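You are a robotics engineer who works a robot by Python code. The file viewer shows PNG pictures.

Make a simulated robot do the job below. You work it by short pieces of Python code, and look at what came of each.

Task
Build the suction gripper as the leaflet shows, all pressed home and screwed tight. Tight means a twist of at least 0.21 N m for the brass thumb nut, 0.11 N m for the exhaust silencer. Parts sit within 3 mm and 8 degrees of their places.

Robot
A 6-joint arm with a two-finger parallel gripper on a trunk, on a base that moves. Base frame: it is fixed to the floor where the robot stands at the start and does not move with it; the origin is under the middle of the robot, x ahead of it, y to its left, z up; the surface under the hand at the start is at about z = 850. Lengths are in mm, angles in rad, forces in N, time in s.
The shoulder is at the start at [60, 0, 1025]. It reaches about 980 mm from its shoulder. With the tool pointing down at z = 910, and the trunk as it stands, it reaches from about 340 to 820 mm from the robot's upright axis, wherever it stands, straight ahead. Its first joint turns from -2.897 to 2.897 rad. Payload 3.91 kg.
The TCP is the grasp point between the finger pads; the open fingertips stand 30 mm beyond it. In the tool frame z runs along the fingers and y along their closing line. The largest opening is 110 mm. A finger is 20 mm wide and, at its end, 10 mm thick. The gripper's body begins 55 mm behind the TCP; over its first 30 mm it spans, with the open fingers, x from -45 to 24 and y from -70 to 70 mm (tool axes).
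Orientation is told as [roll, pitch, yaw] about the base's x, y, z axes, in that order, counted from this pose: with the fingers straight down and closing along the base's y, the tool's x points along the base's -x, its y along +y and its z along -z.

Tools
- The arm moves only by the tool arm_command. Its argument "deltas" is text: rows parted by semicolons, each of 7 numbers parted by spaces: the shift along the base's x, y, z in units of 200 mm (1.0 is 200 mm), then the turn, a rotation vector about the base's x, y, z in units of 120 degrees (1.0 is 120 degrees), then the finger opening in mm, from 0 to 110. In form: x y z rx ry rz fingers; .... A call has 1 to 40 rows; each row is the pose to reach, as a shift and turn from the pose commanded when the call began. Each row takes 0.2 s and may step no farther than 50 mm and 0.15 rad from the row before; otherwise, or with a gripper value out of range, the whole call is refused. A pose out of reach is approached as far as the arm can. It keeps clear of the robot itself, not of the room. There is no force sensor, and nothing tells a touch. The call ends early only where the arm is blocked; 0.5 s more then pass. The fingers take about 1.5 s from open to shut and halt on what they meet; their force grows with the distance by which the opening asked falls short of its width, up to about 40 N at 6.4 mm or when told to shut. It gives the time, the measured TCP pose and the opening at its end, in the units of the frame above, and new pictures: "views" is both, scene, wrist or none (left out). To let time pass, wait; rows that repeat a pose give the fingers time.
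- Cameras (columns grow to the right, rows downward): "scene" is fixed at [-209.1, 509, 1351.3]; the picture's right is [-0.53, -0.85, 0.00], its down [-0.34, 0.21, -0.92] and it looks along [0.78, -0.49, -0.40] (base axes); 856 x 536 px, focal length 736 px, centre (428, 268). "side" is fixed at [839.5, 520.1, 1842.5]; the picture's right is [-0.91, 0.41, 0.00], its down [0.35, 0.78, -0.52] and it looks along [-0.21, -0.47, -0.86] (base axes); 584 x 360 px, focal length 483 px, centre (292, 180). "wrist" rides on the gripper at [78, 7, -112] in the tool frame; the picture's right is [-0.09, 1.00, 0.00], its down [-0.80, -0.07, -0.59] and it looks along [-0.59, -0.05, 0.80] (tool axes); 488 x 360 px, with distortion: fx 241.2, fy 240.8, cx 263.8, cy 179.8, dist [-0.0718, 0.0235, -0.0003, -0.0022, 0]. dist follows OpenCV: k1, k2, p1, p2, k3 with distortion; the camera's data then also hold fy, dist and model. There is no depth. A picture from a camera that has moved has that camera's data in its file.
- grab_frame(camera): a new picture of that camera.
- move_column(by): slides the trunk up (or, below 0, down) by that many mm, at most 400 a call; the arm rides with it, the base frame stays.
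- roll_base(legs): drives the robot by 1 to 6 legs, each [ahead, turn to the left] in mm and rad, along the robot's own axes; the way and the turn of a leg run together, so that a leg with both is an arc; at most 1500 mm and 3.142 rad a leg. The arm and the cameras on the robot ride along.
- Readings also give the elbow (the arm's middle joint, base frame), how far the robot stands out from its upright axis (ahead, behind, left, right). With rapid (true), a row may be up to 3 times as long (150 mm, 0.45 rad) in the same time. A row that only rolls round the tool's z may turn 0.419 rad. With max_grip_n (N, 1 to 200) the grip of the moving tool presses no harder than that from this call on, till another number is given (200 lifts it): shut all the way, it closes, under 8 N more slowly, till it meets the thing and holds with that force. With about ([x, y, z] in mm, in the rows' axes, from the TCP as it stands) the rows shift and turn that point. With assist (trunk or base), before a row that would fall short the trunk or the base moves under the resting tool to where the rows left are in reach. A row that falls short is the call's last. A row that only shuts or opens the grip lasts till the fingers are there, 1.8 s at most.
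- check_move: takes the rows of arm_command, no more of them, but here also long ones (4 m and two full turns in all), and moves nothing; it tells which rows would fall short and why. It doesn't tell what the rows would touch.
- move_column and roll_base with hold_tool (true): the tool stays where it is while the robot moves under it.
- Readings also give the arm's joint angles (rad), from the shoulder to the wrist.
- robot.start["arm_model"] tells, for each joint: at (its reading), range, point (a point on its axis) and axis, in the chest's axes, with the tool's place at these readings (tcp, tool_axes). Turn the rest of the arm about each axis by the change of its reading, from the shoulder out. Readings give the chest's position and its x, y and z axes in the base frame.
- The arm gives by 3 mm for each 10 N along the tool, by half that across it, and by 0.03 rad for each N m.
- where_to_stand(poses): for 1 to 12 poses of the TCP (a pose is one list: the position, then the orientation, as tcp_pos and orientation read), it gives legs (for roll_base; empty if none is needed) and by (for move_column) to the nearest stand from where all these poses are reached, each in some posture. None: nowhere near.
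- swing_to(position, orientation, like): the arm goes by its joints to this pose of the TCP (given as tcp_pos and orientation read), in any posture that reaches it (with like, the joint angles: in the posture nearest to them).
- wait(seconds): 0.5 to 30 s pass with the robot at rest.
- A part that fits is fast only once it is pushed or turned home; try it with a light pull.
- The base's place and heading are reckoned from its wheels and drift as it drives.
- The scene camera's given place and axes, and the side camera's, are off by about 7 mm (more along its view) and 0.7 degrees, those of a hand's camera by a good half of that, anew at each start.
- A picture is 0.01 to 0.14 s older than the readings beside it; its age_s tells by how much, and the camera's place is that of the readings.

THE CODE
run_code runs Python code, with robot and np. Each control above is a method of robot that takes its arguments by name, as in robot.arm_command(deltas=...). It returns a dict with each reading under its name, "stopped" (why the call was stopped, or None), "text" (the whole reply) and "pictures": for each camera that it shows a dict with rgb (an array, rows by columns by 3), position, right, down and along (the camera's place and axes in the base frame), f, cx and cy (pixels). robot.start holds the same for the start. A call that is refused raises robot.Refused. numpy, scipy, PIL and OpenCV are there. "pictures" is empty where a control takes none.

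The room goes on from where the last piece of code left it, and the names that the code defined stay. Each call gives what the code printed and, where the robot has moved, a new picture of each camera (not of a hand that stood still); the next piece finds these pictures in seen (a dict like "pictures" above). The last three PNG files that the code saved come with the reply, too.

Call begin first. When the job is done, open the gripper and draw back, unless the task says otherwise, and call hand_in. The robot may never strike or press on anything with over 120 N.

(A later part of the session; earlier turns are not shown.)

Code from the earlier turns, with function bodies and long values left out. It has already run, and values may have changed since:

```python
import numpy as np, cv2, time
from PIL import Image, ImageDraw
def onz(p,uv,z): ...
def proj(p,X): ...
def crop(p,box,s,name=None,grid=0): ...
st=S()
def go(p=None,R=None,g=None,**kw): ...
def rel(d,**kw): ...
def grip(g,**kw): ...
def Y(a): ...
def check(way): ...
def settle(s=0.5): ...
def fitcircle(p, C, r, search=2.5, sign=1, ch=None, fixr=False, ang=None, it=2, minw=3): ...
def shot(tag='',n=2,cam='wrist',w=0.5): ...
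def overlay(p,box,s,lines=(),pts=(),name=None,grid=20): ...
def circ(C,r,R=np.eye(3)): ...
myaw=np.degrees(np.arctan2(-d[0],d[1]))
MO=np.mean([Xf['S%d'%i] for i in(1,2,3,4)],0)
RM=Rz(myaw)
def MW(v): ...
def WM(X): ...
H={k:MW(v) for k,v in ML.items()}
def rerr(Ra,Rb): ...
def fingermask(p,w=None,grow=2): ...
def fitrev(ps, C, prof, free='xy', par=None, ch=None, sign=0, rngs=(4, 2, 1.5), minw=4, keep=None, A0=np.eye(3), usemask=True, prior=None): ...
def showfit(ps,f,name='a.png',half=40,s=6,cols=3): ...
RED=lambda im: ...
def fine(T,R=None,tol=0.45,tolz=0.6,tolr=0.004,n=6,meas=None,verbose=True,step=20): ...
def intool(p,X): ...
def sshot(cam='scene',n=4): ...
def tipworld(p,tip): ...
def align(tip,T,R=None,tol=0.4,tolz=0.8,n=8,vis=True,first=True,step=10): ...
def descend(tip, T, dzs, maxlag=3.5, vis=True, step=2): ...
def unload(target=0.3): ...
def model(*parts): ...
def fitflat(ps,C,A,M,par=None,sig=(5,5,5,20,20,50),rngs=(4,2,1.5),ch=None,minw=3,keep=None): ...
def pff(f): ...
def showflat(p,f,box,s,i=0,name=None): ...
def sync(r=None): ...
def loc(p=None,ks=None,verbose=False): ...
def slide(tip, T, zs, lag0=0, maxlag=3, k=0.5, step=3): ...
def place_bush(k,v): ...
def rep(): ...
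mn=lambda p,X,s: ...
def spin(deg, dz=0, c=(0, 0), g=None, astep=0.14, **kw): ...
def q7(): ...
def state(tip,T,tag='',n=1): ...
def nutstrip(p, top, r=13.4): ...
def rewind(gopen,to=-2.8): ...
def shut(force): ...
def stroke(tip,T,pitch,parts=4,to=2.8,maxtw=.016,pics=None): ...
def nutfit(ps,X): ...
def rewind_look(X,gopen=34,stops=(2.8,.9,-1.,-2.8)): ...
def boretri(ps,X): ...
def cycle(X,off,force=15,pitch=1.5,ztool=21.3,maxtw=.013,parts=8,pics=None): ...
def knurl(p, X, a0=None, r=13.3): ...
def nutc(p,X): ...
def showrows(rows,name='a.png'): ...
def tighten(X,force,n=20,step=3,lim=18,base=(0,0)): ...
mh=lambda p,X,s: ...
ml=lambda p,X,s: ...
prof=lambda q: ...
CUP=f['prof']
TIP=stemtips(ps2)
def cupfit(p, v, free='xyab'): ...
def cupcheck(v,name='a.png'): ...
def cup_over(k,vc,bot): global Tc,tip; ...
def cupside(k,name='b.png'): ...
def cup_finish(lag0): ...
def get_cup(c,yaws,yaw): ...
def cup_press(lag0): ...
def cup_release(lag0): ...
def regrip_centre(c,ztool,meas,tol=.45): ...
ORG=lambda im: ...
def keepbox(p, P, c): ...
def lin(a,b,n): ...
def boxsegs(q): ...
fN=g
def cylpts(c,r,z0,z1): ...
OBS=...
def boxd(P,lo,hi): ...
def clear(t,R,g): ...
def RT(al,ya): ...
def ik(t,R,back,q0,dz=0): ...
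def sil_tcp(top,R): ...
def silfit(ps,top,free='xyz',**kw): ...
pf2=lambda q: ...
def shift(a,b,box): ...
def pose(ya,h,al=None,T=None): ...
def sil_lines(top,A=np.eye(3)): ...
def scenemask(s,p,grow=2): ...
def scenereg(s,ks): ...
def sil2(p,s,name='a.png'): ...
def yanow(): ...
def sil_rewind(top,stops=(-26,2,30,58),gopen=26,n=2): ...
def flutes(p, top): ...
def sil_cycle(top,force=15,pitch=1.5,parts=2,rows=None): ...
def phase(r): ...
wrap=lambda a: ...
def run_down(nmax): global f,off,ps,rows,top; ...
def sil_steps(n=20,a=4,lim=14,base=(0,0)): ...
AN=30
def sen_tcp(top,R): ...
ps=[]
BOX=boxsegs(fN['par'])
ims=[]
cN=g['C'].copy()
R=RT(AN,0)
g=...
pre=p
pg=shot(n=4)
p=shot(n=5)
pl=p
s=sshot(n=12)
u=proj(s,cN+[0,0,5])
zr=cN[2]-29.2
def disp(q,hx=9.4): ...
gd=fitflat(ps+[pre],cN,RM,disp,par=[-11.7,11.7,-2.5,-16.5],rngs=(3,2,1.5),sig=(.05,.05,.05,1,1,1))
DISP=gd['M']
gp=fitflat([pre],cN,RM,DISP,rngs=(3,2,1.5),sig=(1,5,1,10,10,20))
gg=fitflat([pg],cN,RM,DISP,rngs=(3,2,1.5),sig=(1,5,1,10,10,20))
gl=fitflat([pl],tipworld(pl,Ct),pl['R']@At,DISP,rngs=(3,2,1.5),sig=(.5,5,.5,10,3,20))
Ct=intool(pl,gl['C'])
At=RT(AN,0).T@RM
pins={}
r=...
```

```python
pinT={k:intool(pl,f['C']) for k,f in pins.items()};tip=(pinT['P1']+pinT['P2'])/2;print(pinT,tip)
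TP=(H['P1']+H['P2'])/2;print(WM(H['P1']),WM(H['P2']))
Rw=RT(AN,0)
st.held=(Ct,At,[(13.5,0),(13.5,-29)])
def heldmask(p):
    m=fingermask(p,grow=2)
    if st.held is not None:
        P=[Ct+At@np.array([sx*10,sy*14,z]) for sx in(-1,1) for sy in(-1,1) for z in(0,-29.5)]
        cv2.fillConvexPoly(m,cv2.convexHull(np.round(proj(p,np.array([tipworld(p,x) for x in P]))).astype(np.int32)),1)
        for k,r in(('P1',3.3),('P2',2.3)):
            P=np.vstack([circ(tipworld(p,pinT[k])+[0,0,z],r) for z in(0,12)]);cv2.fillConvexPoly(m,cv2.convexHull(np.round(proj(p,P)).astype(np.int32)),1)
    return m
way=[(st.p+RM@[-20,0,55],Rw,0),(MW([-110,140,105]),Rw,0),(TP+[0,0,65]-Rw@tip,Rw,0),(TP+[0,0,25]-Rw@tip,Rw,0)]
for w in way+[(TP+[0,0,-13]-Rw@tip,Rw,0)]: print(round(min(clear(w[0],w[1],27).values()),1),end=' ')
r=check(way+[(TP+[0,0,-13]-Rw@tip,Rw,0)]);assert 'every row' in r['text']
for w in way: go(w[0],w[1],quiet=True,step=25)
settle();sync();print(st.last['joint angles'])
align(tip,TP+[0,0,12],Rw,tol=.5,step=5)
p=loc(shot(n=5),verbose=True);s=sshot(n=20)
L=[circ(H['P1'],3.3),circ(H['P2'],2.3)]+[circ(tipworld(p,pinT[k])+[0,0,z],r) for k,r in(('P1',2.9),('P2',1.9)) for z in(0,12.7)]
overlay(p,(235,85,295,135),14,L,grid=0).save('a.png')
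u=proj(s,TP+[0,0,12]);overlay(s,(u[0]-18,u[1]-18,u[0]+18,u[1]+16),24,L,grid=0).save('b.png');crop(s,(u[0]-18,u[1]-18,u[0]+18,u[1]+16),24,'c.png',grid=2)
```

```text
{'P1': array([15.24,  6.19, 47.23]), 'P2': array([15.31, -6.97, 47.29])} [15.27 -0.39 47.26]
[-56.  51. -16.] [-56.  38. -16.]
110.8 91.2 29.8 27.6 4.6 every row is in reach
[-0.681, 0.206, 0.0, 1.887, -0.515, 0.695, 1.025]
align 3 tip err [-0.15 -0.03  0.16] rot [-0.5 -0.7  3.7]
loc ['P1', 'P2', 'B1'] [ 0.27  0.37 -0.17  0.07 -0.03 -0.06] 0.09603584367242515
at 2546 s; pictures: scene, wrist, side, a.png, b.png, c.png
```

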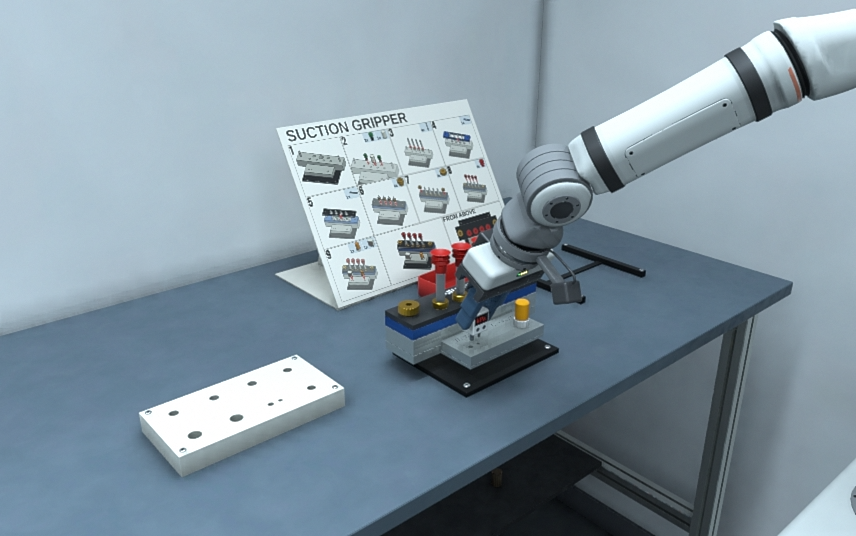

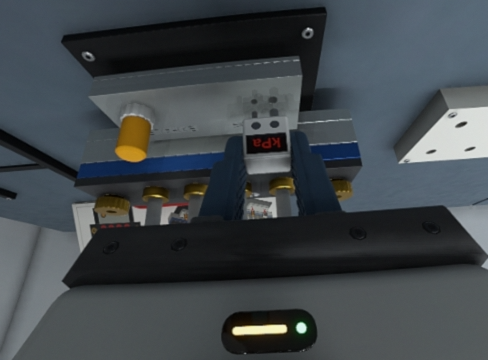

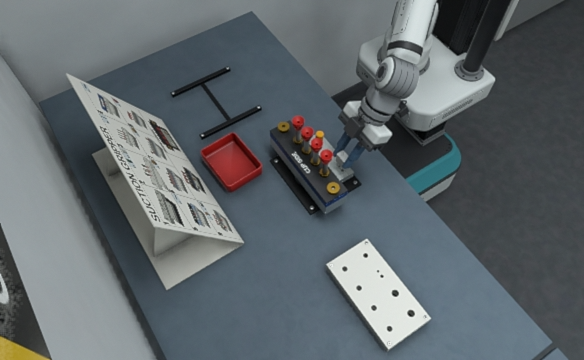

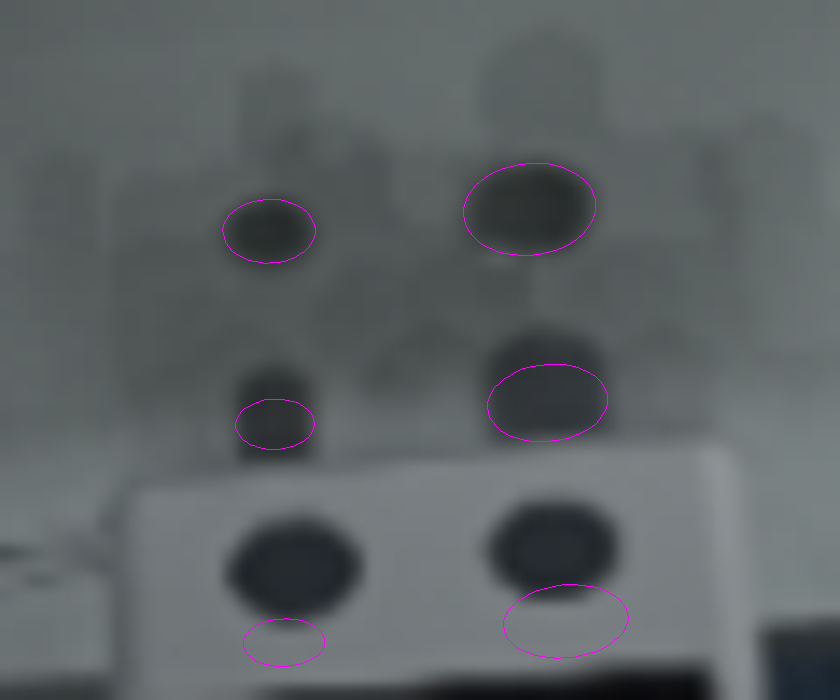

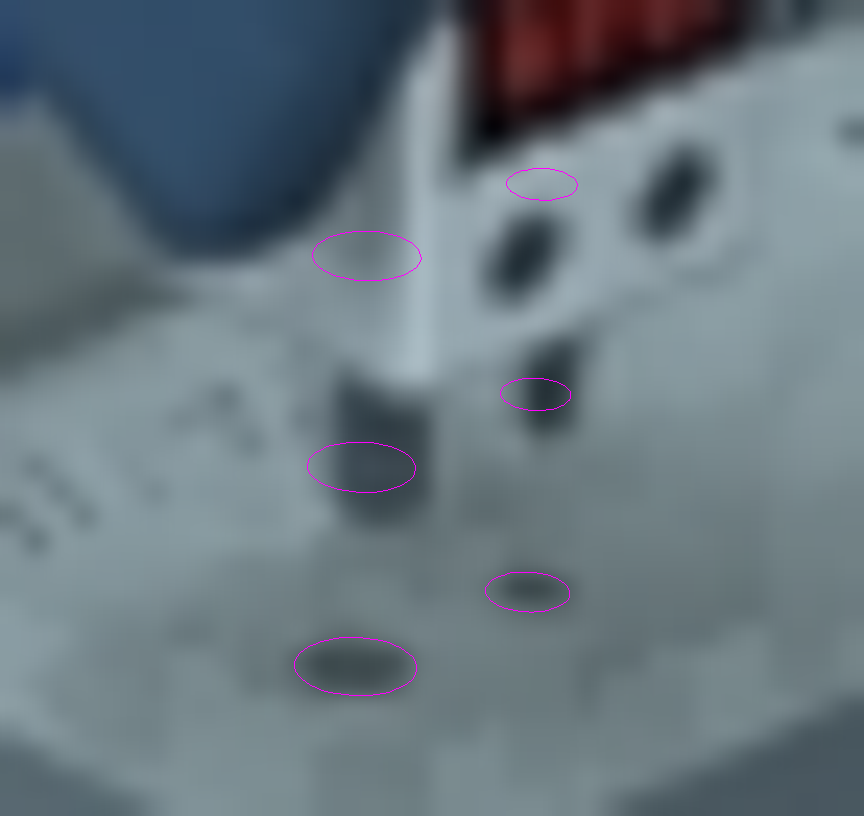

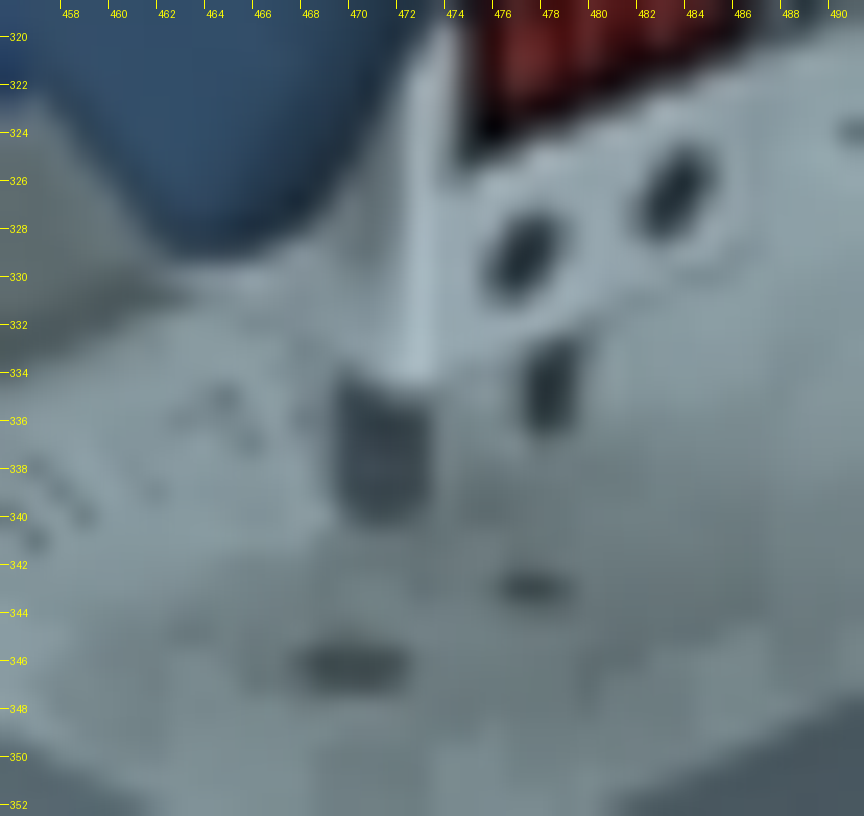

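```python
shut(200);p=loc(shot(n=6),verbose=True);s=sshot(n=24)
for nm,box in(('buttons',(249,122,280,135)),('disp bottom',(250,133,282,142)),('text',(250,141,282,153)),('disp top',(250,153,282,163))):
    print(nm,shift(pl,p,box))
Image.fromarray(np.hstack([np.array(crop(q,(230,95,305,185),8,grid=10)) for q in(pl,p)])).save('a.png')
d=scenereg(s,['P1','P2']);print(d,p['g'])
u=proj(s,TP+[0,0,22]);crop(s,(u[0]-22,u[1]-26,u[0]+22,u[1]+20),18,'c.png',grid=2)
```

```text
loc ['P1', 'P2', 'B1'] [ 0.65  0.5   0.13  0.11 -0.03 -0.05] 0.026708275279240044
buttons [-0.17 -3.53]
disp bottom [-0.33 -3.82]
text [-0.22 -4.05]
disp top [-0.19 -4.09]
[[ 0.85 -0.42]
 [-4.98 -0.58]] 27.0
at 2548 s; pictures: scene, wrist, side, a.png, c.png
```

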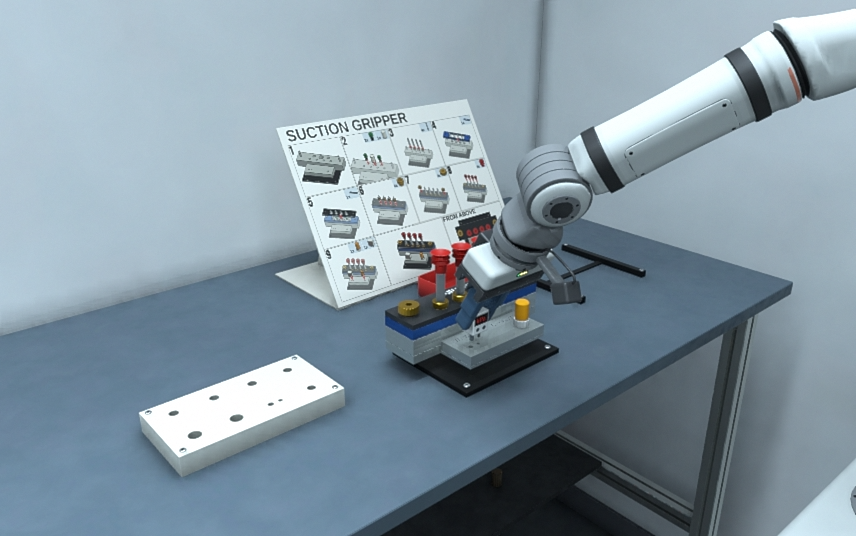

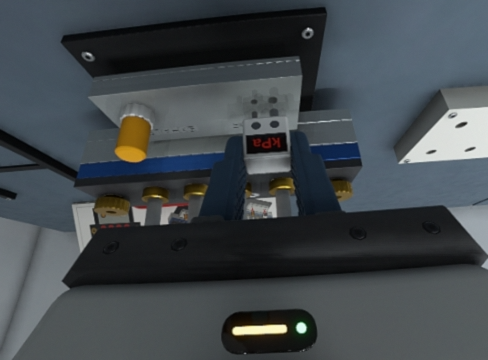

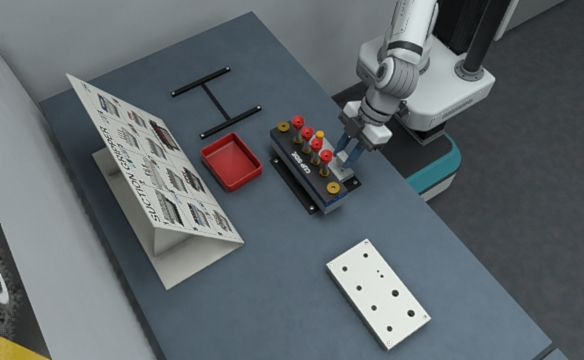

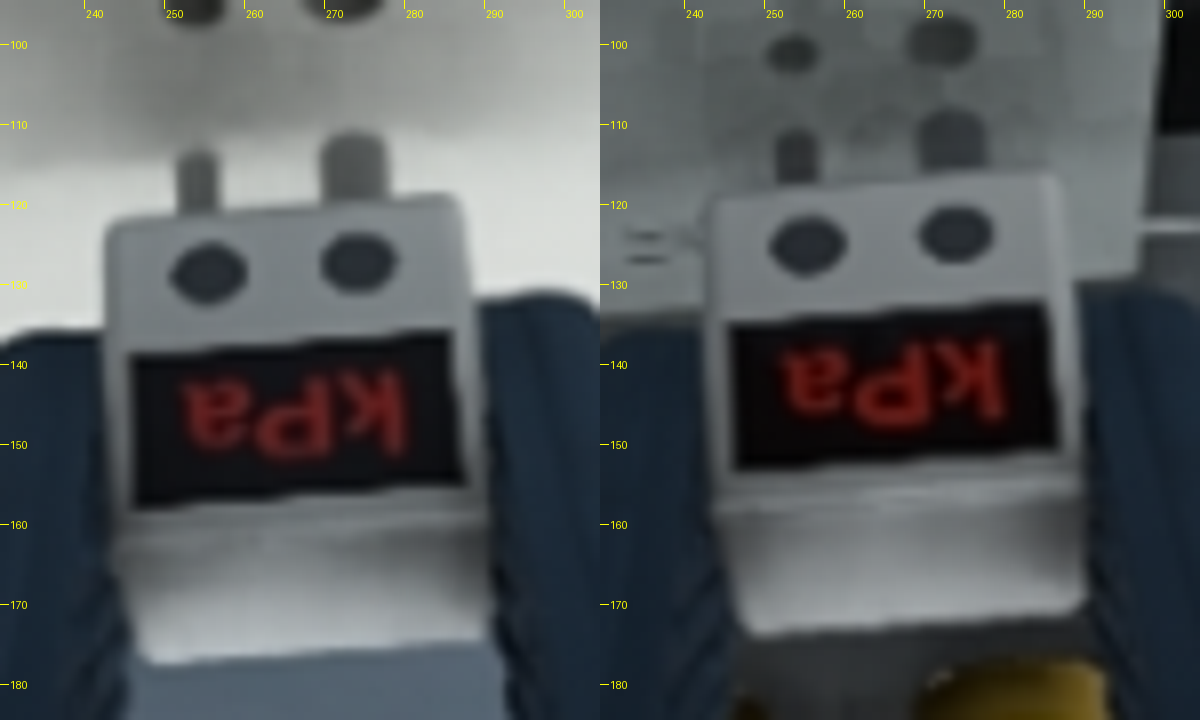

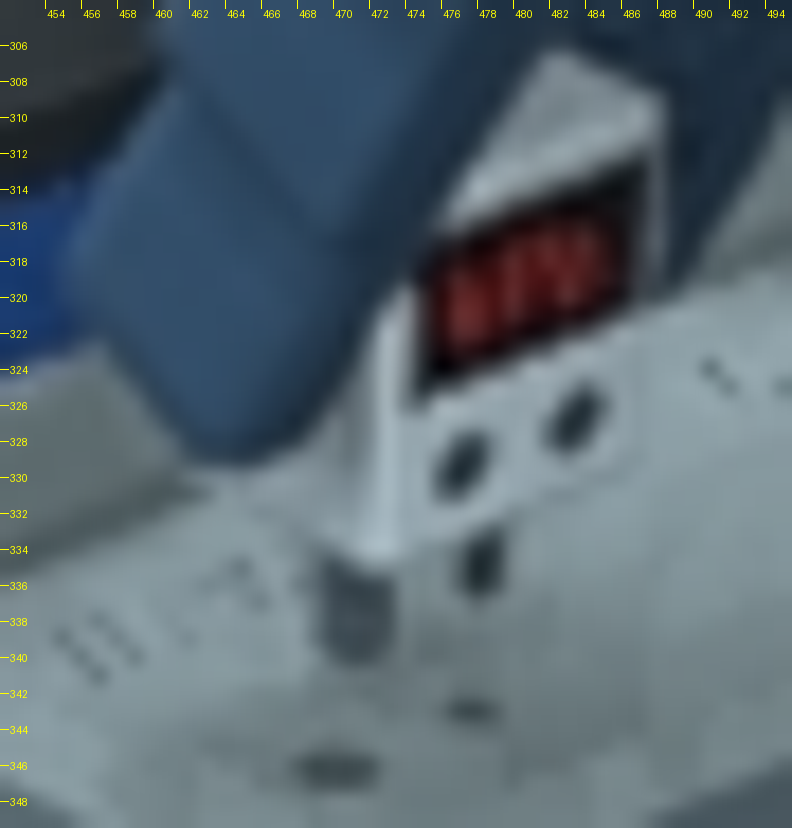

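```python
def pinfit(p,s,name='a.png'):
    out={};ims=[]
    for k,r in(('P1',2.86),('P2',1.84)):
        X=tipworld(p,pinT[k]);ub=proj(p,tipworld(p,Ct+At@[-9.4,0,-29.2]));
        def keep(q,c,n):
            if q['cam']=='wrist': return c[:,1]<ub[1]-1.5+(ub[0]-c[:,0])*.08
            return c[:,1]>proj(q,X+[0,0,4.2])[1]
        f=fitrev([p,s],X,[(r-.5,0),(r,.5),(r,6)],free='xyz',rngs=(1.8,1.3,1.2),minw=2,keep=keep);out[k]=f['C']
        print(k,RM.T@(f['C']-H[k]),'inl %.2f'%f['inl'],[len(e) for e in f['E']],'in tool',intool(p,f['C']))
        ims+=[showfit([p],dict(f,E=f['E'][:1]),name=None,half=12,s=14),showfit([s],dict(f,E=f['E'][1:]),name=None,half=6,s=28)]
    Image.fromarray(np.hstack(ims)).save(name);return out
dT=np.array([2.0,0,0]);Ct=Ct+dT;pinT={k:x+dT for k,x in pinT.items()};tip=tip+dT
o=pinfit(p,s,'b.png');pref=p
align(tip,TP+[0,0,7],Rw,tol=.35,step=4)
p=loc(shot(n=6),verbose=True);s=sshot(n=24);print('creep',shift(pref,p,(250,137,282,150)),'model',RM.T@(tipworld(p,tip)-TP))
o=pinfit(p,s)
```

```text
P1 [-1.28  0.07 10.35] inl 0.95 [13, 7] in tool [17.2   6.12 47.57]
P2 [-1.95  0.16 11.12] inl 0.87 [10, 5] in tool [17.43 -6.79 46.56]
align 8 tip err [ 0.14 -0.9  -0.09] rot [-0.6  0.3  4.3]
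loc ['P1', 'P2', 'B1'] [ 1.09  0.44  0.36  0.1   0.01 -0.02] 0.08873184362978008
creep [ 0.   -0.09] model [ 0.02 -0.9   6.9 ]
P1 [ 0.41 -0.92  6.6 ] inl 0.85 [13, 7] in tool [17.06  6.09 47.72]
P2 [ 0.36 -0.86  6.72] inl 0.88 [10, 6] in tool [17.1  -6.85 47.57]
at 2557 s; pictures: scene, wrist, side, b.png, a.png
```

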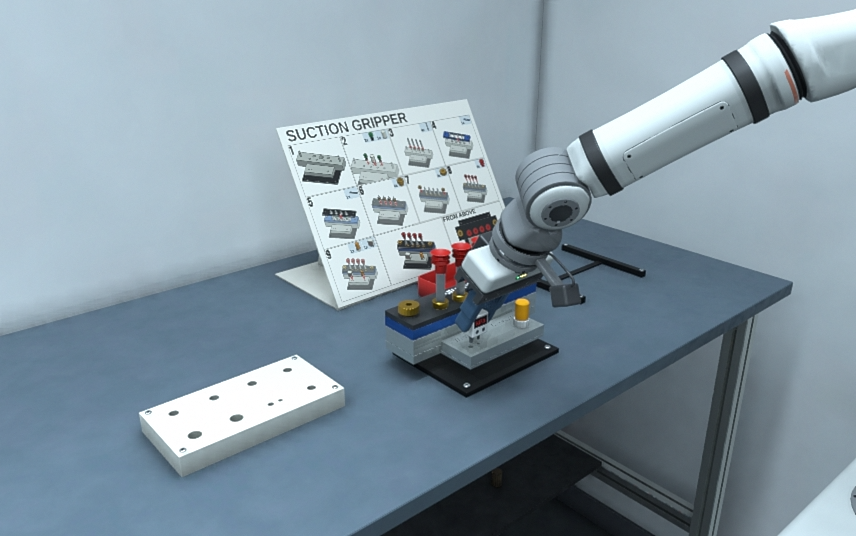

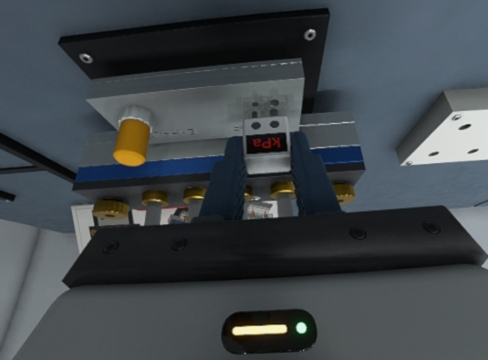

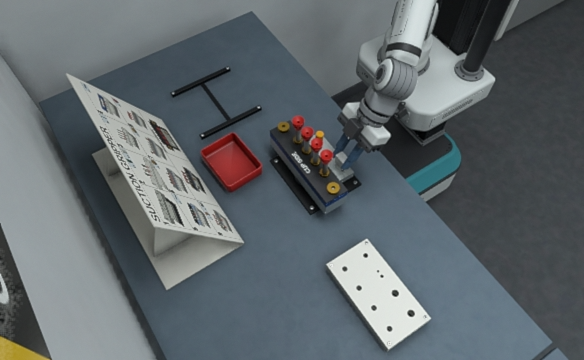

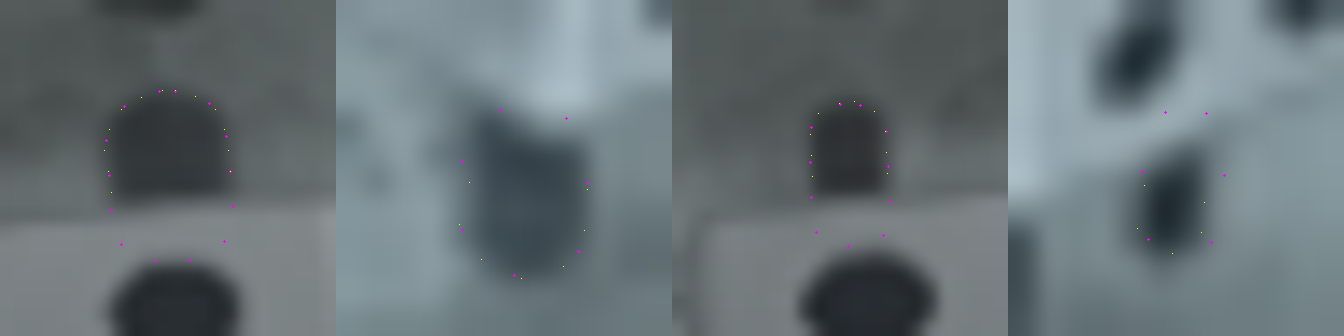

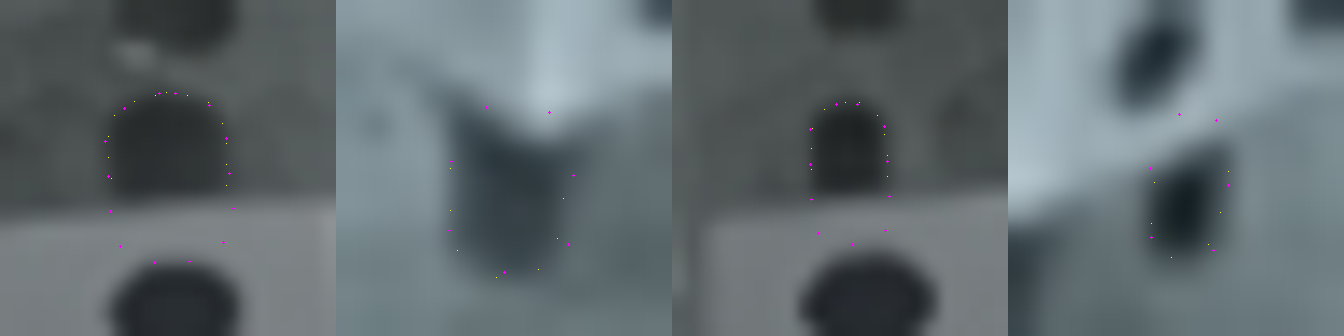

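```python
tip=np.array([17.15,-.37,47.5]);pinT={'P1':tip+[0,6.5,0],'P2':tip-[0,6.5,0]}
align(tip,TP+[0,0,5],Rw,tol=.4,step=3)
lag0=st.pic['t'][2]-st.p[2]
ok=slide(tip,TP,[3,1.5,.3,-1,-2.3,-3.6,-5],lag0,maxlag=2.4,k=.5);print(ok)
p=st.pic;s=sshot(n=16)
u=proj(s,TP+[0,0,12]);Image.fromarray(np.hstack([np.array(crop(p,(235,90,295,150),10)),np.array(crop(s,(u[0]-15,u[1]-15,u[0]+15,u[1]+15),20))])).save('a.png');print('creep',shift(pref,p,(250,137,282,150)))
```

```text
align 2 tip err [-0.3  -0.03 -0.33] rot [0.2 1.3 2.8]
  tip [-0.29 -0.19  3.58] lag 0.6 1 side [-0.2 -0.2]
  tip [ 0.04 -0.02  0.93] lag -0.6 1 side [-0.  -0.2]
  tip [-0.45  0.77  0.43] lag 0.1 1 side [-0.5  0.7]
  tip [-0.41  0.2  -0.89] lag 0.1 2 side [-0.8  0.5]
  tip [-0.41  0.19 -0.88] lag 1.4 2 side [-1.   0.6]
  tip [ 0.07  0.09 -2.56] lag 1.1 1 side [-0.6  0.5]
  tip [ 0.06  0.04 -2.62] lag 2.4 1 side [-0.6  0.5]
True
creep [ 0.01 -0.08]
at 2565 s; pictures: scene, wrist, side, a.png
```

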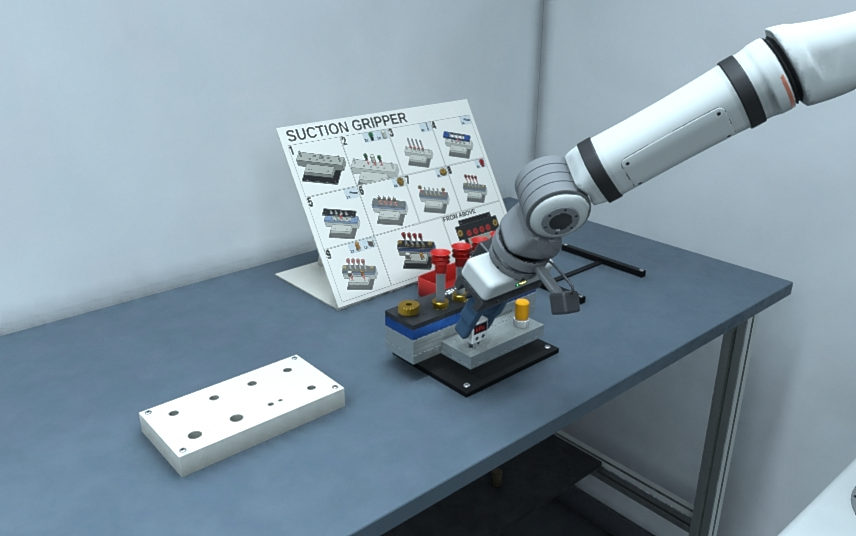

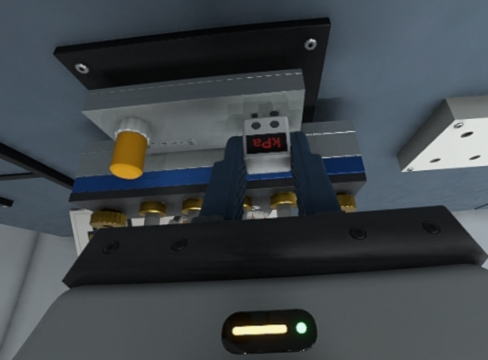

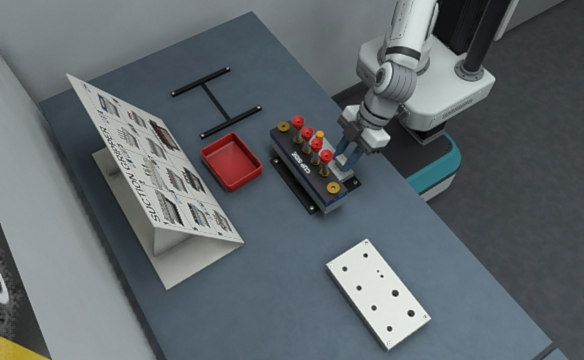

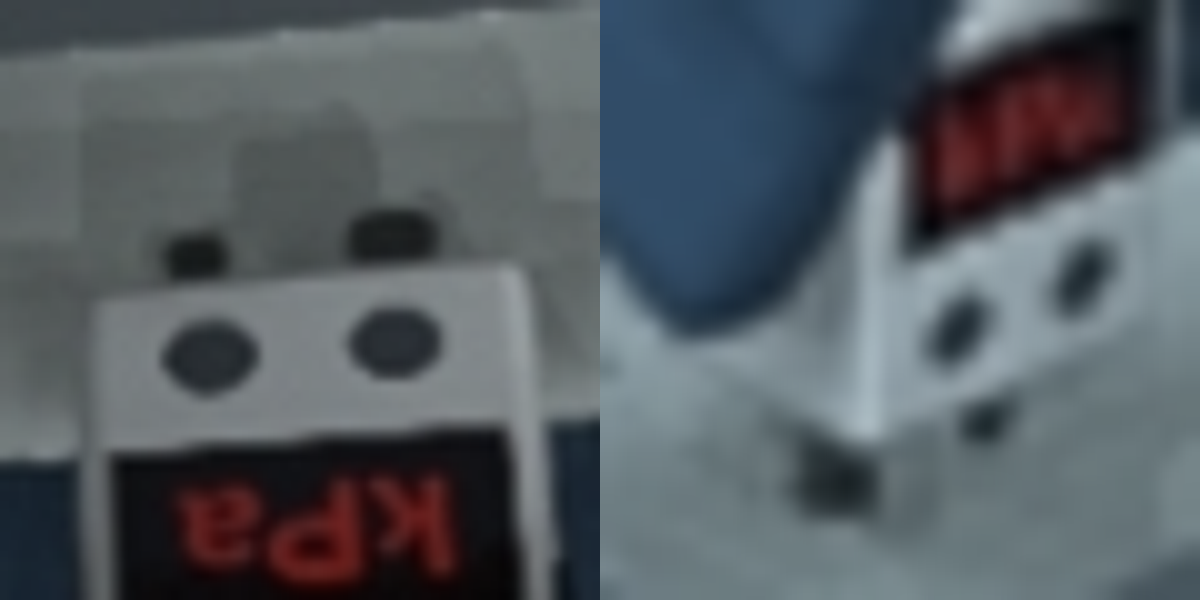

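```python
FREE=['B1','B2'];rel(RM@[-.4,.3,0],quiet=True)
for i in range(11):
    ok=descend(tip,TP,[2],maxlag=8.5+lag0);c=shift(pref,st.pic,(250,137,282,150));print('     creep',c)
    if not ok or abs(c[1])>4: break
p=st.pic;s=sshot(n=16)
u=proj(s,TP+[0,0,12]);Image.fromarray(np.hstack([np.array(crop(p,(235,90,295,150),10)),np.array(crop(s,(u[0]-15,u[1]-15,u[0]+15,u[1]+15),20))])).save('a.png')
```

```text
tip rel [-0.59 -0.09 -4.39] lag 2.2 read z 941.0 g 27.0 rot [ 1. -2.  2.]
     creep [0.01 0.01]
  tip rel [-1.25 -0.7  -6.15] lag 2.5 read z 939.3 g 27.0 rot [ 1. -3.  2.]
     creep [0.01 0.03]
  tip rel [-1.02 -0.07 -6.72] lag 3.9 read z 938.7 g 27.0 rot [ 3. -5.  4.]
     creep [0.   0.05]
  tip rel [-1.28 -0.87 -9.25] lag 3.4 read z 936.2 g 27.0 rot [ 2. -3.  2.]
     creep [0.02 0.06]
  tip rel [ -0.67  -0.32 -10.52] lag 4.1 read z 934.9 g 27.0 rot [ 3. -5.  2.]
     creep [0.01 0.07]
  tip rel [ -0.67  -0.33 -10.44] lag 6.2 read z 935.0 g 27.0 rot [ 3. -6.  2.]
     creep [0.01 0.01]
  tip rel [ -0.57  -0.32 -10.59] lag 8.0 read z 934.8 g 27.0 rot [ 4. -8.  2.]
     creep [0.02 0.08]
  tip rel [ -0.64  -0.34 -10.54] lag 10.0 read z 934.9 g 27.0 rot [  6. -12.   2.]
     creep [0.01 0.07]
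at 2573 s; pictures: scene, wrist, side, a.png
```

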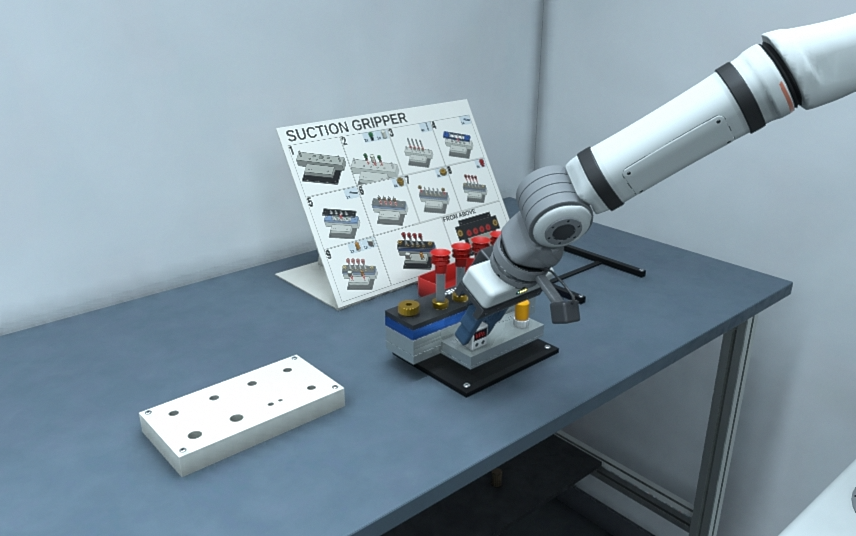

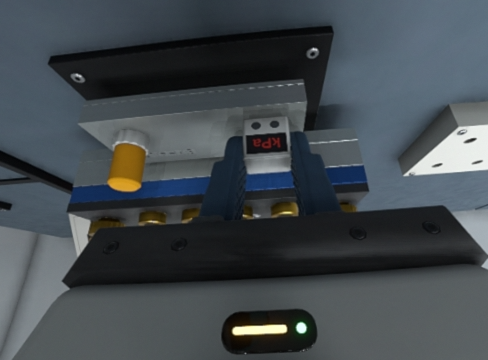

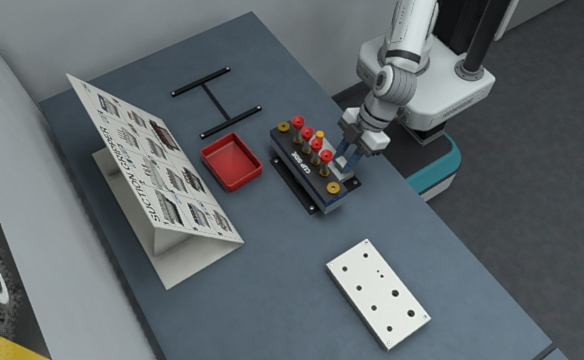

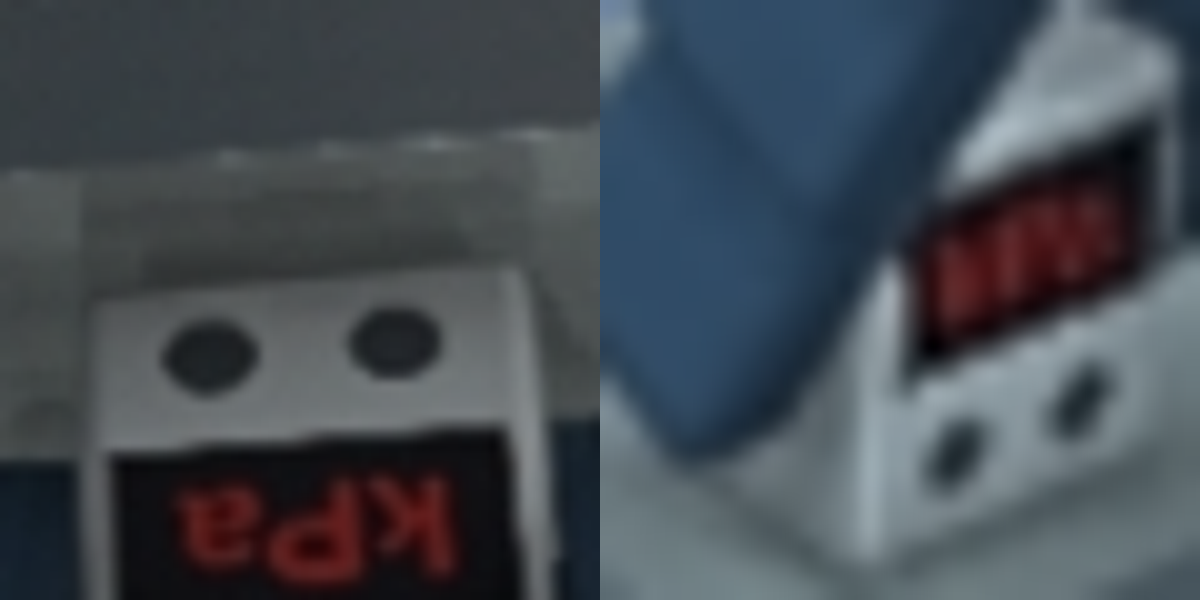

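```python
p0=st.pic;lag=p0['t'][2]-st.p[2]
descend(tip,TP,[-(lag-lag0-2),-3.5],maxlag=12);print('bg',shift(p0,st.pic,(200,85,240,125)))
descend(tip,TP,[4,4.5],maxlag=12);print('bg',shift(p0,st.pic,(200,85,240,125)))
unload(lag0+1);grip(42,quiet=True);settle(.5);st.held=None
rel(-st.R[:,2]*25+[0,0,15],step=8,quiet=True);rel([-15,0,25],quiet=True);settle();sync()
OBS['sen']=np.array([[x,y,z] for x in(-66,-56,-46) for y in(31,38,45,52,58) for z in(-10,0,14)])
Rl=RT(58,0);way=[(MW([-120,20,75]),RT(45,0),100),(MW([-115,20,38]),Rl,100)]
for w in way: c=clear(*w);print(min(c,key=c.get),min(c.values()))
r=check(way)
```

```text
tip rel [ -0.81  -0.52 -10.82] lag 1.5 read z 934.7 g 27.0 rot [-3.  0.  1.]
  tip rel [ -0.46  -0.17 -10.79] lag -1.9 read z 934.7 g 27.0 rot [-4.  5.  2.]
bg [ 0.   -0.07]
  tip rel [ -0.39  -0.19 -10.96] lag 1.9 read z 934.5 g 27.0 rot [-3. -0.  0.]
  tip rel [  0.44   0.03 -11.78] lag 5.5 read z 933.5 g 27.0 rot [ 1. -6.  2.]
bg [0.01 0.  ]
sil/tip 46.63633838447407
sil/tip 20.678431336952773
every row is in reach
at 2583 s; pictures: scene, wrist, side
```

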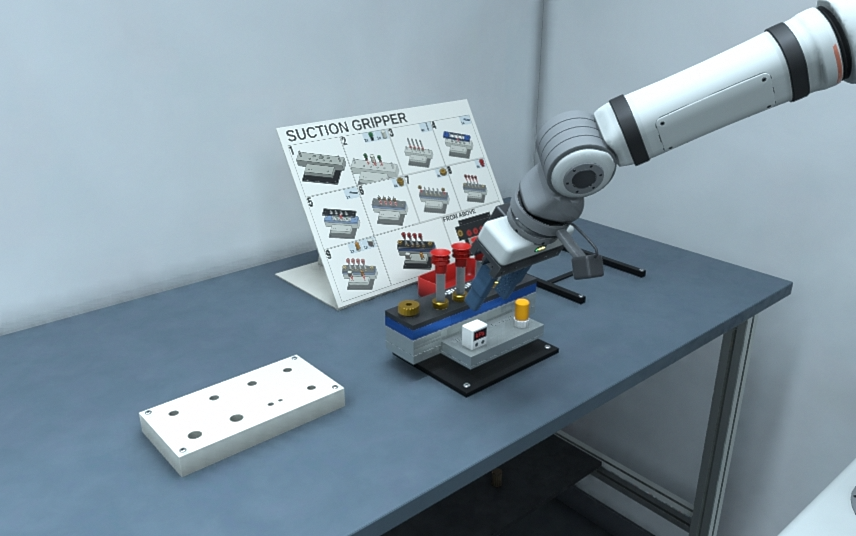

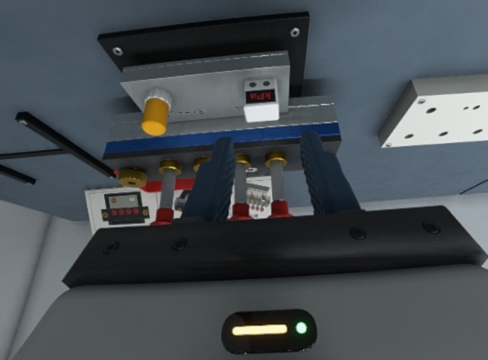

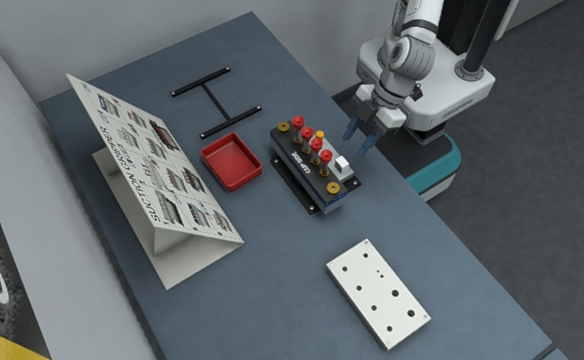

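```python
for w in way: go(*w,quiet=True,step=15)
print(st.last['joint angles'])
p=shot(n=8);plow=p
q=dict(p);q['rgb']=np.clip(p['rgb']*1.7,0,255).astype(np.uint8)
u=proj(p,MW([-56,0,0]));print(u,WM(p['position']))
box=(u[0]-95,u[1]-35,u[0]+95,u[1]+35)
Image.fromarray(np.array(crop(q,box,8))[::-1,::-1]).save('a.png')
cN0=TP+[0,0,29.2]
g=fitflat([p],cN0,RM,DISP,rngs=(3,2,1.5),sig=(.3,5,5,10,3,20));pff(g);print('sensor top',WM(g['C']))
f=silfit([p],H['EX']+[0,0,35.8],free='yz');print('silencer top',WM(f['C']),f['inl'])
E=model(lin((-75,-60,-16),(-75,60,-16),40));ge=fitflat([p],MO,RM,E,rngs=(3,2,1.5),sig=(.1,.1,5,10,.1,.1));print('deck edge dz',ge['x'],ge['inl'])
```

```text
[-0.838, 0.108, 0.0, 2.299, -1.67, 0.684, 2.236]
[241.22 124.82] [-246.98   23.83   30.13]
C [481.93  16.11 925.3 ] rpy deg [ 0.05 -0.01  8.74] par [] n 40 inl 1.00 med 0.09
sensor top [-55.79  45.81  13.49]
silencer top [-55.97 -44.84  19.39] 0.6938775510204082
deck edge dz [-0.   -0.   -1.75 -0.17 -0.    0.  ] 1.0
at 2585 s; pictures: scene, wrist, side, a.png
```

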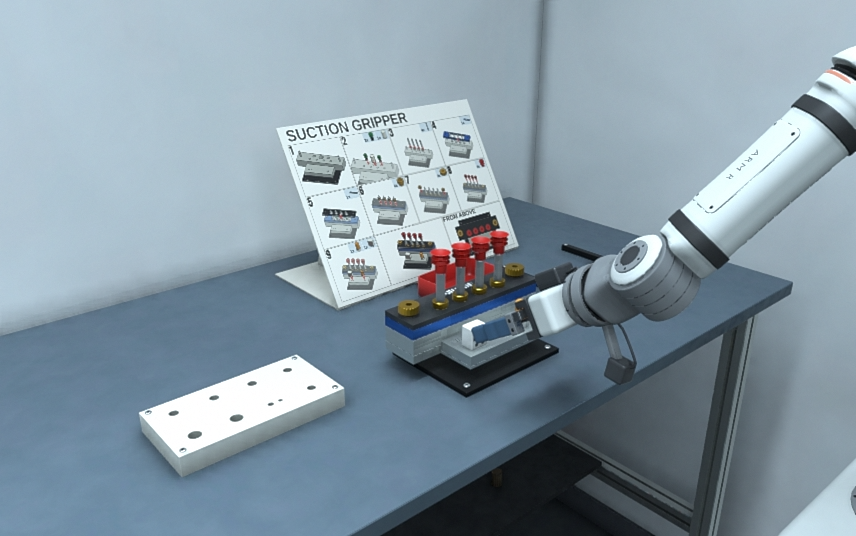

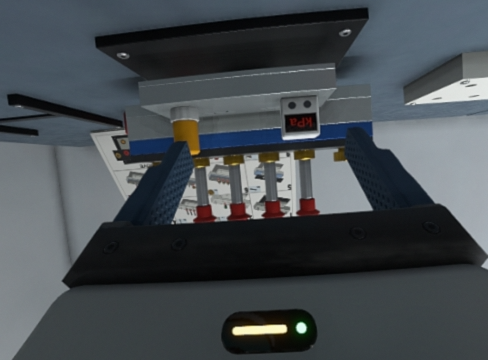

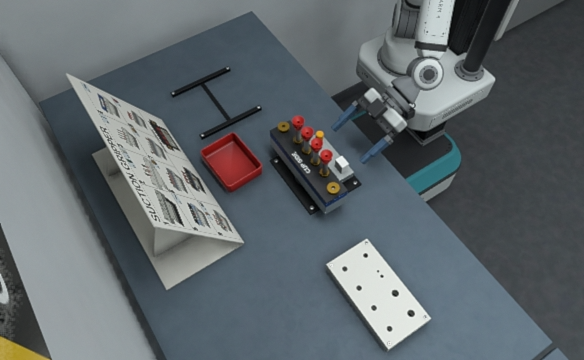

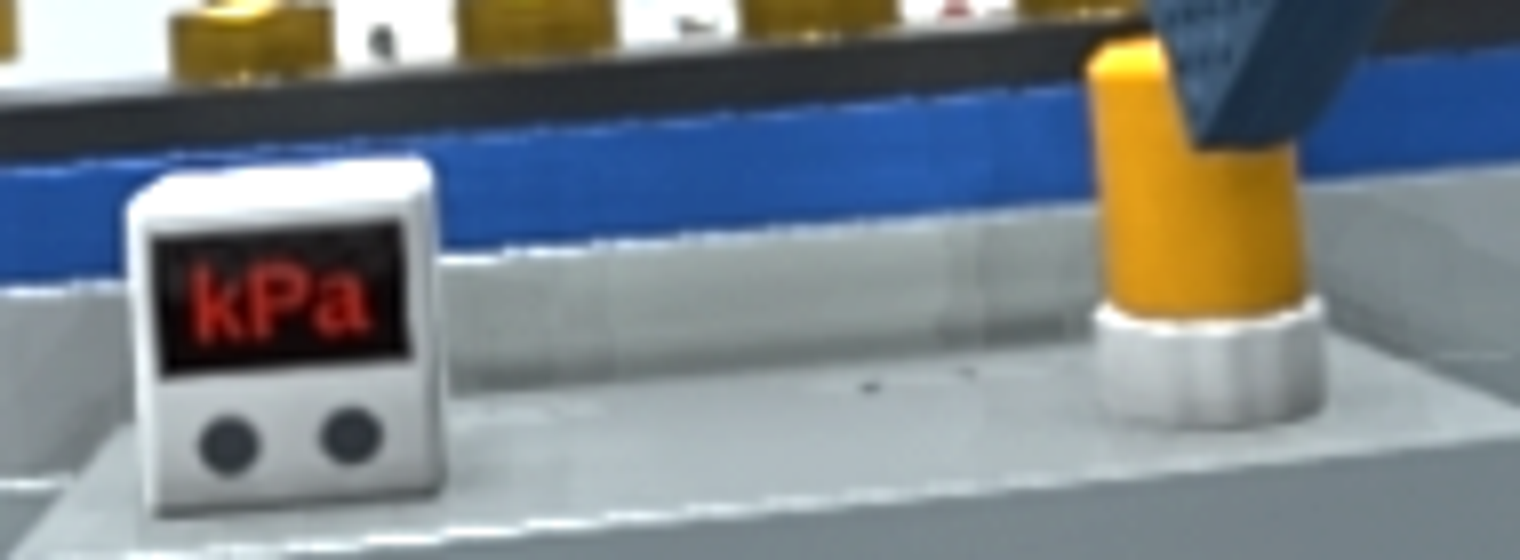

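```python
go(MW([-125,20,85]),RT(45,0),110,quiet=True,step=15);go(MW([-125,10,150]),RT(25,0),110,quiet=True)
go(MW([-90,0,175]),RT(15,0),110,quiet=True);p=shot(n=6)
q=dict(p);q['rgb']=np.clip(p['rgb']*1.3,0,255).astype(np.uint8)
Image.fromarray(np.array(crop(q,(130,20,400,220),5))[::-1,::-1]).save('a.png')
w=(MW([-190,-20,290]),Y(myaw),110);r=check([w]);assert 'every row' in r['text']
go(*w);settle(2)
s=sshot(n=16);crop(s,(260,90,600,410),4,'b.png')
for k in('S1','S2','S3','S4'):
    f=fitrev([p,s],TIP[k]+[0,0,16.5],CUP,free='z',ch=RED,rngs=(3,2,1.5),minw=2);print(k,WM(f['C']))
```

```text
every row is in reach
 t 2590.3 tcp [ 362.9  -68.1 1199.6] yaw 8.9 g 110.1 err [ 3.5  1.4 -2.2] rerr [-5.  0.  2.] 
S1 [ 0.46 53.97 99.16]
S2 [ 0.17 17.89 99.1 ]
S3 [  0.07 -18.11  99.37]
S4 [ -0.03 -54.08  99.17]
at 2592 s; pictures: scene, wrist, side, a.png, b.png
```

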